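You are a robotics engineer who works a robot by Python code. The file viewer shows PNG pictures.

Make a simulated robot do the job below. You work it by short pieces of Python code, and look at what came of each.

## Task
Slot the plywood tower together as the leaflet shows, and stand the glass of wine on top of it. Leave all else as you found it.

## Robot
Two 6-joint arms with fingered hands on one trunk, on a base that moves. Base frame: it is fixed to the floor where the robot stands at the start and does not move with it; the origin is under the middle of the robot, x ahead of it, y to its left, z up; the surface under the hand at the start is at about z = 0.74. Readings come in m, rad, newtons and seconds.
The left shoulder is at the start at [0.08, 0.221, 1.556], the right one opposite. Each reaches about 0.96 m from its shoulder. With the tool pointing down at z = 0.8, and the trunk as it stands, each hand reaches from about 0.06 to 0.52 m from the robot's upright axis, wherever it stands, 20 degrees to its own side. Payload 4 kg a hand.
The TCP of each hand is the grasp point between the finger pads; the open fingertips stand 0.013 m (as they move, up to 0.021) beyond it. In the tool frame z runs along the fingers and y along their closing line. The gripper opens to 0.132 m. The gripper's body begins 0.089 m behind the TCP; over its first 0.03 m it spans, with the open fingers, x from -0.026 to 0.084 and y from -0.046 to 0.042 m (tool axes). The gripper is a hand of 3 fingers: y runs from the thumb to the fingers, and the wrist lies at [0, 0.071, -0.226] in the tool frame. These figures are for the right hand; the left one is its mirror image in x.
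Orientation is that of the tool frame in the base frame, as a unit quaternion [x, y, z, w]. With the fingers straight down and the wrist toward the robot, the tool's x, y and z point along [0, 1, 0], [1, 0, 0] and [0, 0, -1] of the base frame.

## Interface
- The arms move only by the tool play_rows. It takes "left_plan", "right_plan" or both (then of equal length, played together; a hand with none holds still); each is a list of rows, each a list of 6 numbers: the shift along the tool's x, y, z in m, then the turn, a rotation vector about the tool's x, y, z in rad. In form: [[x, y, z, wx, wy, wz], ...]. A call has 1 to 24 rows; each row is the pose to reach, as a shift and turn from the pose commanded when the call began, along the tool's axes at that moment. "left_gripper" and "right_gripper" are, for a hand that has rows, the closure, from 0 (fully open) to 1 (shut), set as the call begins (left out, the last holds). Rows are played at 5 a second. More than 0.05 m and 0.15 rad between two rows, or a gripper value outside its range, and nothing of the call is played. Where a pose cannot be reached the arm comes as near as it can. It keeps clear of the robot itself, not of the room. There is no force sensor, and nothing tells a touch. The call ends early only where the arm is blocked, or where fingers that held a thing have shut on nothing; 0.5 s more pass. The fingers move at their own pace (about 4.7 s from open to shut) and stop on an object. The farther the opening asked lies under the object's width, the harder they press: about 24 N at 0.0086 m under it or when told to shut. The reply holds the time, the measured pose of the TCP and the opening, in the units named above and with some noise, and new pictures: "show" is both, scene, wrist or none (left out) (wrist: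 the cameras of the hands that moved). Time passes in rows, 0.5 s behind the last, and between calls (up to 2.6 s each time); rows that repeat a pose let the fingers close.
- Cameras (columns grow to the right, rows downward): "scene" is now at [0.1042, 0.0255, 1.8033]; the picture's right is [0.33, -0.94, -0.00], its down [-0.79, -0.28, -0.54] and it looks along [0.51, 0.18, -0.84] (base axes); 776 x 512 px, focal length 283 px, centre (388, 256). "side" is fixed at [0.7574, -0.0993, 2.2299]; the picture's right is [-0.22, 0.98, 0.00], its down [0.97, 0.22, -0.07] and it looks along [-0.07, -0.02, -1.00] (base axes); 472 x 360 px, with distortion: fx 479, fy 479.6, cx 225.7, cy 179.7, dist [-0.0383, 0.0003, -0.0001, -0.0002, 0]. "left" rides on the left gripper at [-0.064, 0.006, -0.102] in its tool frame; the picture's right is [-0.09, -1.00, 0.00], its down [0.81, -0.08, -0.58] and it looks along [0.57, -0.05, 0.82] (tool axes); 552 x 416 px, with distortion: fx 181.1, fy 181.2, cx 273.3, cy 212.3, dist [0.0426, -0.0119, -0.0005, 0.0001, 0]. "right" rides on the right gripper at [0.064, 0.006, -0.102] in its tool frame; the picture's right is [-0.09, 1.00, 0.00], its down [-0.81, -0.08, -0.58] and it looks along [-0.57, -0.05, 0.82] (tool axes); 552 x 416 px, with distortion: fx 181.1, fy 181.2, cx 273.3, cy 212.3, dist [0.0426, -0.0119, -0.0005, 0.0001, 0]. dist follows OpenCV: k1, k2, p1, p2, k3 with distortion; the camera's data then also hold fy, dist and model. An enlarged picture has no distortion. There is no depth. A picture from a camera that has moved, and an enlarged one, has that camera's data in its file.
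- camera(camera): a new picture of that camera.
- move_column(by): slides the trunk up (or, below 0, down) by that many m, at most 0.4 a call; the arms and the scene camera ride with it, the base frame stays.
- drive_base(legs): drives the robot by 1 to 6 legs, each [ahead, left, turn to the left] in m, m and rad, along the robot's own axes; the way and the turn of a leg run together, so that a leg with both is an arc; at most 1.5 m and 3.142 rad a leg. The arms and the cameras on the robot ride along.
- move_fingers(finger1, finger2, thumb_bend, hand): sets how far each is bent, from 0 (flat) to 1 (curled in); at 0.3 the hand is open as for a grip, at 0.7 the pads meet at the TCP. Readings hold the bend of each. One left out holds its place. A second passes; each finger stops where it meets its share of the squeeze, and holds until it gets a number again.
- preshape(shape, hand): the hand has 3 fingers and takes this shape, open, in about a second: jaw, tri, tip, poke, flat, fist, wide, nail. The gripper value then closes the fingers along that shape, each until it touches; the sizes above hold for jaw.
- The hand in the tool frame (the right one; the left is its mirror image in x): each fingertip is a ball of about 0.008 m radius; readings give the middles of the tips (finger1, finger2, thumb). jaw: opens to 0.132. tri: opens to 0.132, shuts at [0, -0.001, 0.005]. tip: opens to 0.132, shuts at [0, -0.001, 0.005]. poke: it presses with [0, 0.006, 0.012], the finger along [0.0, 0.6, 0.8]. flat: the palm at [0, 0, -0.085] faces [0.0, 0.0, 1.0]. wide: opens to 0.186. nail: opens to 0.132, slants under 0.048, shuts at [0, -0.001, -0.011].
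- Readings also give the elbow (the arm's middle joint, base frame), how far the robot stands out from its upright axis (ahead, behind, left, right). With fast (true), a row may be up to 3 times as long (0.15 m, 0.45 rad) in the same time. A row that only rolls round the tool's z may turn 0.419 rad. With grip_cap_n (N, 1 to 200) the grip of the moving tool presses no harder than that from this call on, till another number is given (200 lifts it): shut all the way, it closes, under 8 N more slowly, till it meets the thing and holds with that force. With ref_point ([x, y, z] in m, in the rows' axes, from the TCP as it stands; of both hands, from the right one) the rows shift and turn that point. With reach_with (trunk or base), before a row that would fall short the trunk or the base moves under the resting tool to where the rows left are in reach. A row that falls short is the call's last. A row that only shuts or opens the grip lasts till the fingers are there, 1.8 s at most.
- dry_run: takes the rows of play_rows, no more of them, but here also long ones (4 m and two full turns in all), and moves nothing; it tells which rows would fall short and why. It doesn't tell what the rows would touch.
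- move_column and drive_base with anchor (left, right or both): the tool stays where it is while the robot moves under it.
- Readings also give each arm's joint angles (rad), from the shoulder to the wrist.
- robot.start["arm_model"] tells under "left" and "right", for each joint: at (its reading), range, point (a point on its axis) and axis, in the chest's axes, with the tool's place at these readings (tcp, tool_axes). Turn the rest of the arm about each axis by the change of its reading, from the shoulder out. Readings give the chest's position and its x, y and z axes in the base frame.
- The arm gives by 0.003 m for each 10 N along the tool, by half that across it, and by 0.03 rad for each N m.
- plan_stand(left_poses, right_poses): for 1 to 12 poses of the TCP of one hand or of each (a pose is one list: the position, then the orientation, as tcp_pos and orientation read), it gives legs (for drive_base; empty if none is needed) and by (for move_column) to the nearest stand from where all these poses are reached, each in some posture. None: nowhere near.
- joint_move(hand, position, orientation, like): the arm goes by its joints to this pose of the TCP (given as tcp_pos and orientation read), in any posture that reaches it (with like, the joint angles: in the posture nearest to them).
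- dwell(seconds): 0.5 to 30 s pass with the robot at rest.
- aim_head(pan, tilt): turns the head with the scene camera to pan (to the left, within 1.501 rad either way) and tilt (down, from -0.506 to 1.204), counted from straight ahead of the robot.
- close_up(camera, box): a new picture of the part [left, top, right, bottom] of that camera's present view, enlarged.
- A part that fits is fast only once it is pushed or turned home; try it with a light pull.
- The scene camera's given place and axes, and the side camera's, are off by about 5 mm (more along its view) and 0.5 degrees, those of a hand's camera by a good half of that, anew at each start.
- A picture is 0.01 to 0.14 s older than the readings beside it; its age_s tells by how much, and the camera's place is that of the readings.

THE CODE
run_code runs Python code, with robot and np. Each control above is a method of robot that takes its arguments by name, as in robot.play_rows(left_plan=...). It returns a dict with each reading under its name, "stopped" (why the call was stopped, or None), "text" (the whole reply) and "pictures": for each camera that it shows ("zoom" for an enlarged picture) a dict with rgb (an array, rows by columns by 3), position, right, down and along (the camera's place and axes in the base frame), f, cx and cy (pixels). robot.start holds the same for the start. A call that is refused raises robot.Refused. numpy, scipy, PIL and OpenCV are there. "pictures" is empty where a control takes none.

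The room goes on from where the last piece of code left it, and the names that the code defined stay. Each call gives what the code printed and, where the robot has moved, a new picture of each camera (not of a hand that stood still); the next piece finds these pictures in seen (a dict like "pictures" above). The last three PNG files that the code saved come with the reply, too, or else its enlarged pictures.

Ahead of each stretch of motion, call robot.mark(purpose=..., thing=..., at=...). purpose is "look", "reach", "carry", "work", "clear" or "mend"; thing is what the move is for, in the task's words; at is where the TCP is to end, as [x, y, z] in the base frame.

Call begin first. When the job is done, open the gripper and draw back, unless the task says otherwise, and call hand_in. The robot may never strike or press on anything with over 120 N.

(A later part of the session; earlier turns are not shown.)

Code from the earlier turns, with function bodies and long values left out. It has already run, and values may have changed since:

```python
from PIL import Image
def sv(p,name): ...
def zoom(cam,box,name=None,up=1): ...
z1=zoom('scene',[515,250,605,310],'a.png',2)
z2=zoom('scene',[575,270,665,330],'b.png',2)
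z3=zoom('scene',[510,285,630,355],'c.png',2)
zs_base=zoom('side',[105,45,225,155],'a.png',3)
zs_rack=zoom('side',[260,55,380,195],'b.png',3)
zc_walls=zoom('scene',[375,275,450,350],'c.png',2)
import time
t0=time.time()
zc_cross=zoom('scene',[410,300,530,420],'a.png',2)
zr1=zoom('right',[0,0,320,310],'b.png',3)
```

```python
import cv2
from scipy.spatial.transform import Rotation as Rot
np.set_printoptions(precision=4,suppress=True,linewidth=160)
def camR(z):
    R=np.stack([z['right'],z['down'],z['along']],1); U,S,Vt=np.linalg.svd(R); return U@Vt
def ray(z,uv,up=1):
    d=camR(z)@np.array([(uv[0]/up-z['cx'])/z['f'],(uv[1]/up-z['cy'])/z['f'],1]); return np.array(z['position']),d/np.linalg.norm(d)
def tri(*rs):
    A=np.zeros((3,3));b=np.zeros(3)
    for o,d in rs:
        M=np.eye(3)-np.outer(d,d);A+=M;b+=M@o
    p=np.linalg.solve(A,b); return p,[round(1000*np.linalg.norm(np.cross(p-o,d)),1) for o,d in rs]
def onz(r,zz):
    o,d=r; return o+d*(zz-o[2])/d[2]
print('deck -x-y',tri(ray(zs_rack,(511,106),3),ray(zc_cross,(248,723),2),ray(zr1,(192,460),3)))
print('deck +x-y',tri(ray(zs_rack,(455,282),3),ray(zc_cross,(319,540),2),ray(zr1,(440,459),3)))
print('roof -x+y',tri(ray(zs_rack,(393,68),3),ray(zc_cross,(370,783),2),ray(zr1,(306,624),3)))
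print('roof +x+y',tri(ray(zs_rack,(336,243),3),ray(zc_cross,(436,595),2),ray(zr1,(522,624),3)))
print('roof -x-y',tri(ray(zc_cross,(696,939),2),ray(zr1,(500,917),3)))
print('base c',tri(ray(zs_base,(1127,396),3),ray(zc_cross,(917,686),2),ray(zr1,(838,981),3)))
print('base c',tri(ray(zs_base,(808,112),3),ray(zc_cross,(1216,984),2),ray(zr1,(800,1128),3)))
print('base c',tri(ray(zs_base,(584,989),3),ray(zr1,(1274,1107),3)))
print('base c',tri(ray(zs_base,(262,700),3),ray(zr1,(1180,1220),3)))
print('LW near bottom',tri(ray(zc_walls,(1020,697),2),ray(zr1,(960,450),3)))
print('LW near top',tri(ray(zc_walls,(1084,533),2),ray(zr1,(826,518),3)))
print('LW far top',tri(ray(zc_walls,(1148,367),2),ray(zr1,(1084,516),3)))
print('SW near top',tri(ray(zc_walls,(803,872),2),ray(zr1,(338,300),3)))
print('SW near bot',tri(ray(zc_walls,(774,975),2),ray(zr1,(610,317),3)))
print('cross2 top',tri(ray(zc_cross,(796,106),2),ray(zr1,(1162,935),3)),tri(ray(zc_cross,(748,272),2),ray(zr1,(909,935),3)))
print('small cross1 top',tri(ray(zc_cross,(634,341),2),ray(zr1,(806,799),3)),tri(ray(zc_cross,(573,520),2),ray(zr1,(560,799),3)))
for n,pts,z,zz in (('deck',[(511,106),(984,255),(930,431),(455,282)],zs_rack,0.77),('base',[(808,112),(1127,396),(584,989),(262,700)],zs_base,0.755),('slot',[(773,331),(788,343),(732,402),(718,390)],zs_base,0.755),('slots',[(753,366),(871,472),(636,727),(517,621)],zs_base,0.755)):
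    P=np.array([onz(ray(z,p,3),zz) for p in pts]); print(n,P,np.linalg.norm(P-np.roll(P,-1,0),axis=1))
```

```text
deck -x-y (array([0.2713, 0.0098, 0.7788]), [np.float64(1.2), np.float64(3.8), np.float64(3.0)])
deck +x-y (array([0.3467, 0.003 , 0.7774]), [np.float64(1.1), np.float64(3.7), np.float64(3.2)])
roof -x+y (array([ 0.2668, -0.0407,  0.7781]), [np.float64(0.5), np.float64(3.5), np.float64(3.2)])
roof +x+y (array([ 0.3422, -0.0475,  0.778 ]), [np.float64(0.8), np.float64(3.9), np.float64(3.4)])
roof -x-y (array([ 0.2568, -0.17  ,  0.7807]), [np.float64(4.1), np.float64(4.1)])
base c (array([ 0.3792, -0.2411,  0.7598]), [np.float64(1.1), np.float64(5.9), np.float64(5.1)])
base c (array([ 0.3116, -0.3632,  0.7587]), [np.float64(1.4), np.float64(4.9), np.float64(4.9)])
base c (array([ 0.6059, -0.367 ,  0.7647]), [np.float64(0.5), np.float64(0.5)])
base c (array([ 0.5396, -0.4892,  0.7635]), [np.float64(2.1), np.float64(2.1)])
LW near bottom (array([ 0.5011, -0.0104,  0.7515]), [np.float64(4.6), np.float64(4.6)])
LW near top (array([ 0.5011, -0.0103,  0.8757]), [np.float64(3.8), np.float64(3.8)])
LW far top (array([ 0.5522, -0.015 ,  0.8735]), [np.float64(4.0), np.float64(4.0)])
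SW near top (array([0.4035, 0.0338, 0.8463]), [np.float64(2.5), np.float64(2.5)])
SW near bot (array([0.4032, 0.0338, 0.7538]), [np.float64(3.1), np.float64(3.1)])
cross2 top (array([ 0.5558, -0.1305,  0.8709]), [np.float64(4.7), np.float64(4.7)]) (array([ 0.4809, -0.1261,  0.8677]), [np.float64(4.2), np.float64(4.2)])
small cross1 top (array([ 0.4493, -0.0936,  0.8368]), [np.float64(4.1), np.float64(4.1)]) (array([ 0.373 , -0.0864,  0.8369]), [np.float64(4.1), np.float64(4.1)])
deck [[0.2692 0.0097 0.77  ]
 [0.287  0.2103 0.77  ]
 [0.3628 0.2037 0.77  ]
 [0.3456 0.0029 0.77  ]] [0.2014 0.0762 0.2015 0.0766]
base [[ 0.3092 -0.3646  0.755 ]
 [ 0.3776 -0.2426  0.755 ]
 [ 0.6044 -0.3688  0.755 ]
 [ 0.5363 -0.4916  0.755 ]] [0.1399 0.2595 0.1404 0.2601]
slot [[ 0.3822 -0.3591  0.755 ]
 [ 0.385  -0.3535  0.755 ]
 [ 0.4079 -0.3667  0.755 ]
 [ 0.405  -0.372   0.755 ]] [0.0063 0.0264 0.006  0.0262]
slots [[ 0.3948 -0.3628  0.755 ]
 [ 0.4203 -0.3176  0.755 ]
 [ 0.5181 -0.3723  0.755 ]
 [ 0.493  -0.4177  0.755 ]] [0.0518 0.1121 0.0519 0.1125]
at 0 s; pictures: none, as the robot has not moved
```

```python
CAMP={'scene':dict(W=776,H=512,f=282.8,fy=282.8,cx=388,cy=256,dist=np.zeros(5)),
'side':dict(W=472,H=360,f=479.,fy=479.6,cx=225.7,cy=179.7,dist=np.array([-0.0383,0.0003,-0.0001,-0.0002,0])),
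'right':dict(W=552,H=416,f=181.1,fy=181.2,cx=273.3,cy=212.3,dist=np.array([0.0426,-0.0119,-0.0005,0.0001,0])),
'left':dict(W=552,H=416,f=181.1,fy=181.2,cx=273.3,cy=212.3,dist=np.array([0.0426,-0.0119,-0.0005,0.0001,0]))}
def show(z,name,up=2,gamma=0.6):
    a=(255*(z['rgb']/255.)**gamma).astype(np.uint8); im=Image.fromarray(a); im.resize((int(im.width*up),int(im.height*up)),Image.BICUBIC).save(name)
a=zoom('right',[140,10,232,79.3]); show(a,'a.png',2.5)
b=zoom('right',[160,70,252,139.3]); show(b,'b.png',2.5)
c=zoom('right',[205,140,297,209.3]); show(c,'c.png',2.5)
for z in (a,b,c): print(z['f'],z['cx'],z['cy'],z['rgb'].shape,z['position'])
```

```text
1119.3 798.5 1210.0 (417, 552, 3) [0.5698 0.0083 1.0363]
1107.0 679.4 852.1 (417, 552, 3) [0.5698 0.0083 1.0363]
1091.0 409.3 433.4 (417, 552, 3) [0.5698 0.0083 1.0363]
at 0 s; pictures: a.png, b.png, c.png
```

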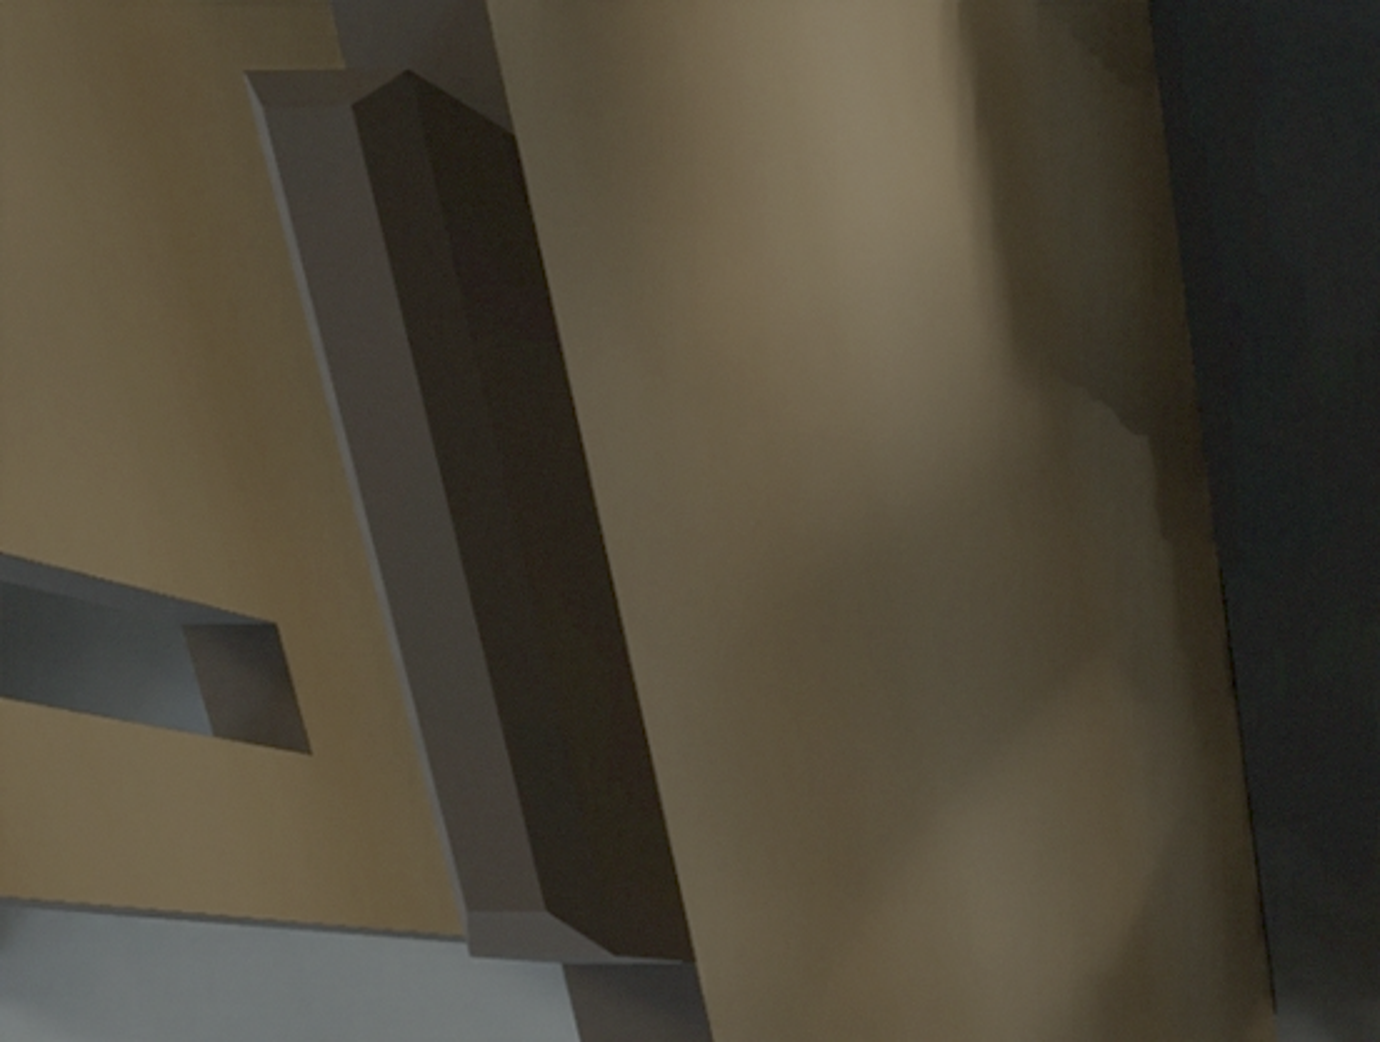

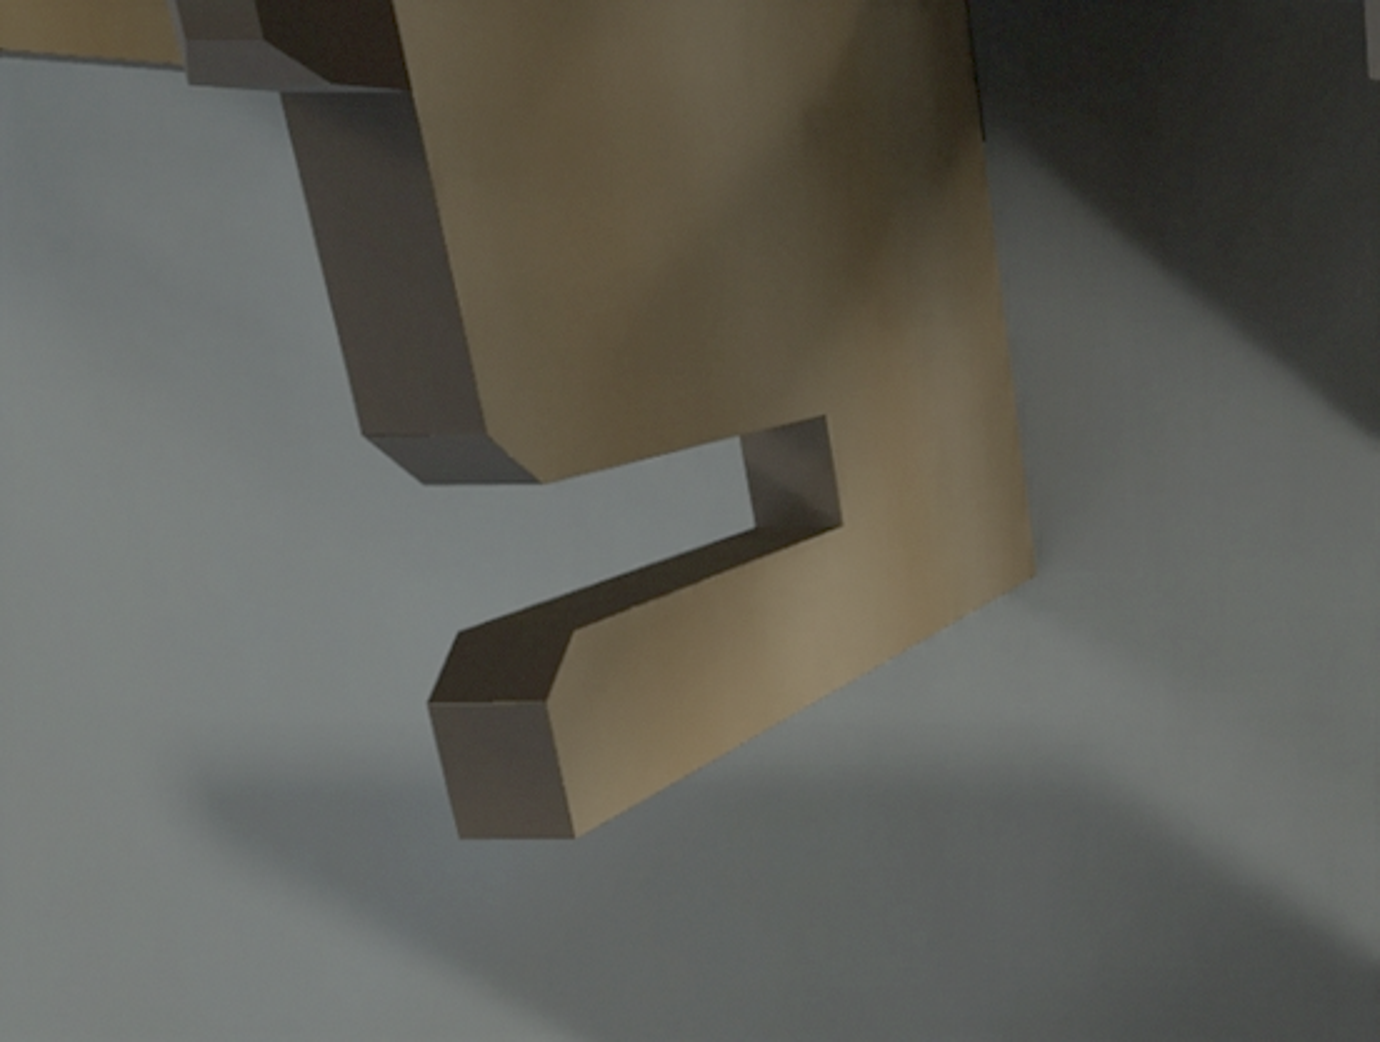

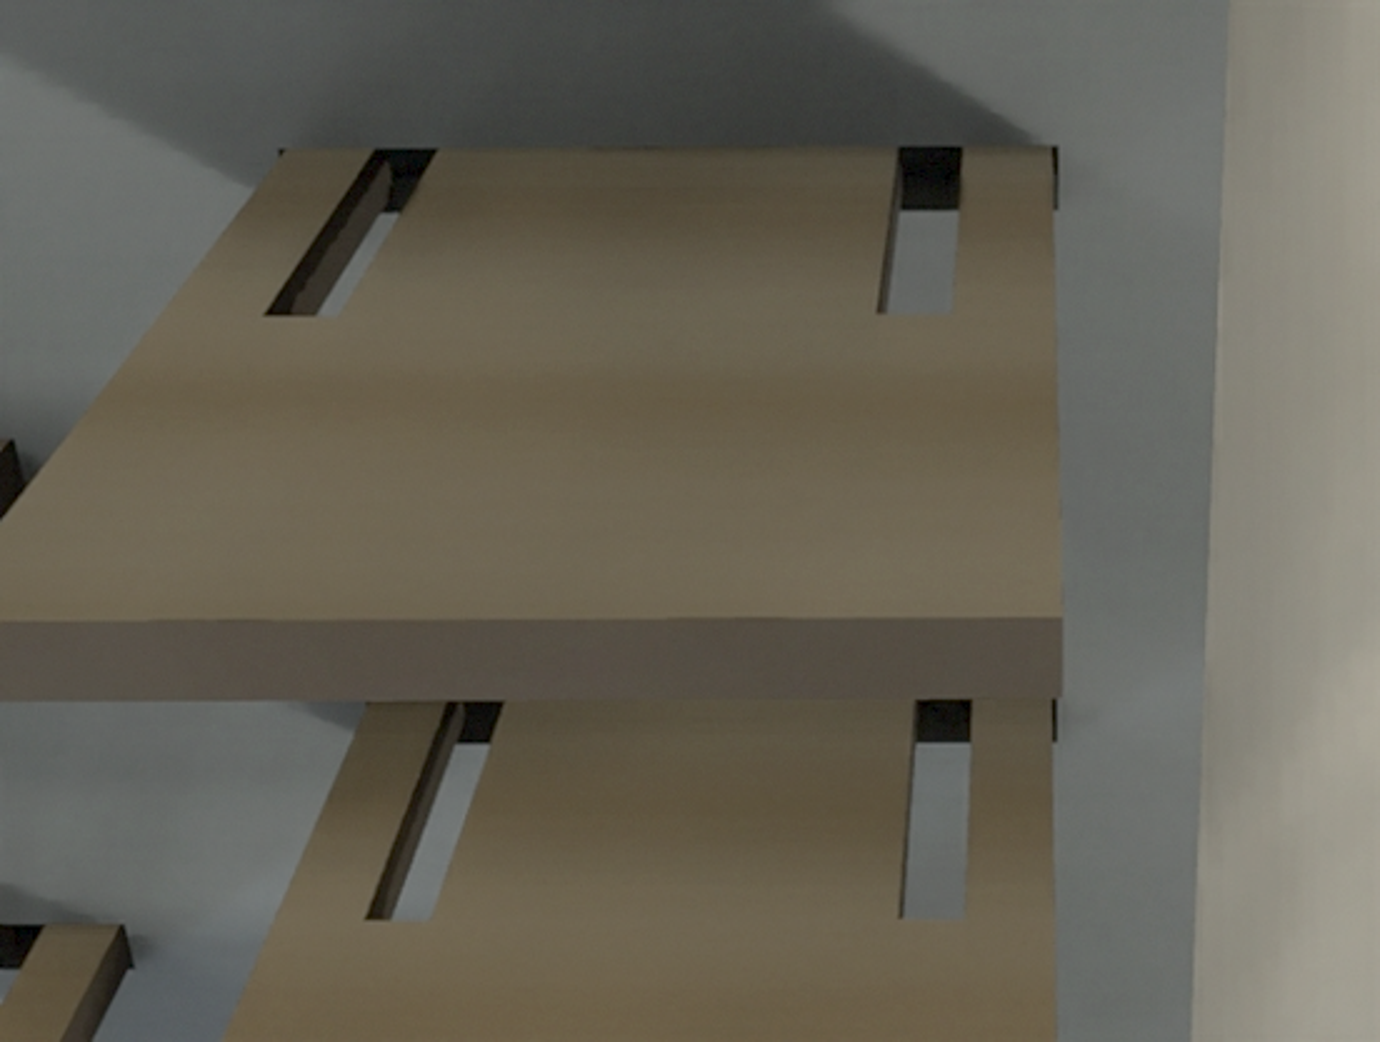

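```python
lib1='''
def und(cam,pts):
    c=CAMP[cam]; K=np.array([[c['f'],0,c['cx']],[0,c['fy'],c['cy']],[0,0,1]])
    return cv2.undistortPoints(np.array(pts,float).reshape(-1,1,2),K,c['dist']).reshape(-1,2)
def rawpix(cam,n):
    c=CAMP[cam]; K=np.array([[c['f'],0,c['cx']],[0,c['fy'],c['cy']],[0,0,1]])
    n=np.clip(np.array(n,float).reshape(-1,2),-1.6,1.6)
    return cv2.projectPoints(np.c_[n,np.ones(len(n))],np.zeros(3),np.zeros(3),K,c['dist'])[0].reshape(-1,2)
def mosaic(cam,box,k=6):
    c=CAMP[cam]; tw=c['W']/k; th=c['H']/k
    l,t,r,b=box; l=max(l,0);t=max(t,0);r=min(r,c['W']);b=min(b,c['H'])
    def starts(a,b,w,M):
        if b-a<=w: return [min(max((a+b-w)/2,0),M-w)]
        n=int(np.ceil((b-a-w)/(w*0.9)))+1; return list(np.linspace(a,b-w,n))
    tiles=[zoom(cam,[x,y,x+tw,y+th]) for y in starts(t,b,th,c['H']) for x in starts(l,r,tw,c['W'])]
    F=c['f']*k
    lo=np.min([[-z['cx']/z['f'],-z['cy']/z['f']] for z in tiles],0); hi=np.max([[(z['rgb'].shape[1]-z['cx'])/z['f'],(z['rgb'].shape[0]-z['cy'])/z['f']] for z in tiles],0)
    cx,cy=-lo*F; W,H=np.ceil((hi-lo)*F).astype(int)
    acc=np.zeros((H,W,3),np.float32); ws=np.zeros((H,W),np.float32)
    for z in tiles:
        s=F/z['f']; h,w=z['rgb'].shape[:2]
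        M=np.array([[s,0,cx-0.5+s*(0.5-z['cx'])],[0,s,cy-0.5+s*(0.5-z['cy'])]])
        wx=np.clip(np.minimum(np.arange(w),w-1-np.arange(w))-1.5,0,20); wy=np.clip(np.minimum(np.arange(h),h-1-np.arange(h))-1.5,0,20)
        wt=cv2.warpAffine(np.outer(wy,wx).astype(np.float32),M,(W,H))
        acc+=cv2.warpAffine(z['rgb'].astype(np.float32),M,(W,H),flags=cv2.INTER_CUBIC,borderMode=cv2.BORDER_REPLICATE)*wt[...,None]; ws+=wt
    rgb=np.clip(acc/np.maximum(ws,1e-6)[...,None]+0.5,0,255).astype(np.uint8)
    out=dict(rgb=rgb,ok=cv2.erode((ws>0.2).astype(np.uint8),np.ones((9,9),np.uint8),borderValue=0)>0,f=F,cx=cx,cy=cy,cam=cam,nt=len(tiles))
    for key in ('position','right','down','along'): out[key]=np.mean([z[key] for z in tiles],0)
    out['spread']=np.ptp([z['position'] for z in tiles],axis=0)
    return out
'''
open('lib1.py','w').write(lib1); exec(lib1)
V={}
t0=time.time()
V['sc0']=mosaic('scene',[335,222,560,432]); print(time.time()-t0)
V['sd0']=mosaic('side',[110,45,370,255]); print(time.time()-t0)
V['r0']=mosaic('right',[0,0,320,310],4); print(time.time()-t0)
for k,v in V.items(): print(k,v['rgb'].shape,v['nt'],v['spread']); show(v,k+'.png',1,0.7)
r=robot.camera(camera='right'); print(r['text']); print(r.keys())
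```

```text
6.625546216964722
15.58232307434082
23.06695532798767
sc0 (1261, 1351, 3) 6 [0. 0. 0.]
sd0 (1267, 1574, 3) 16 [0. 0. 0.]
r0 (1239, 1284, 3) 12 [0. 0. 0.]
taken
dict_keys(['stopped', 'text', 'taken', 'pictures'])
at 0 s; pictures: sc0.png, sd0.png, r0.png
```

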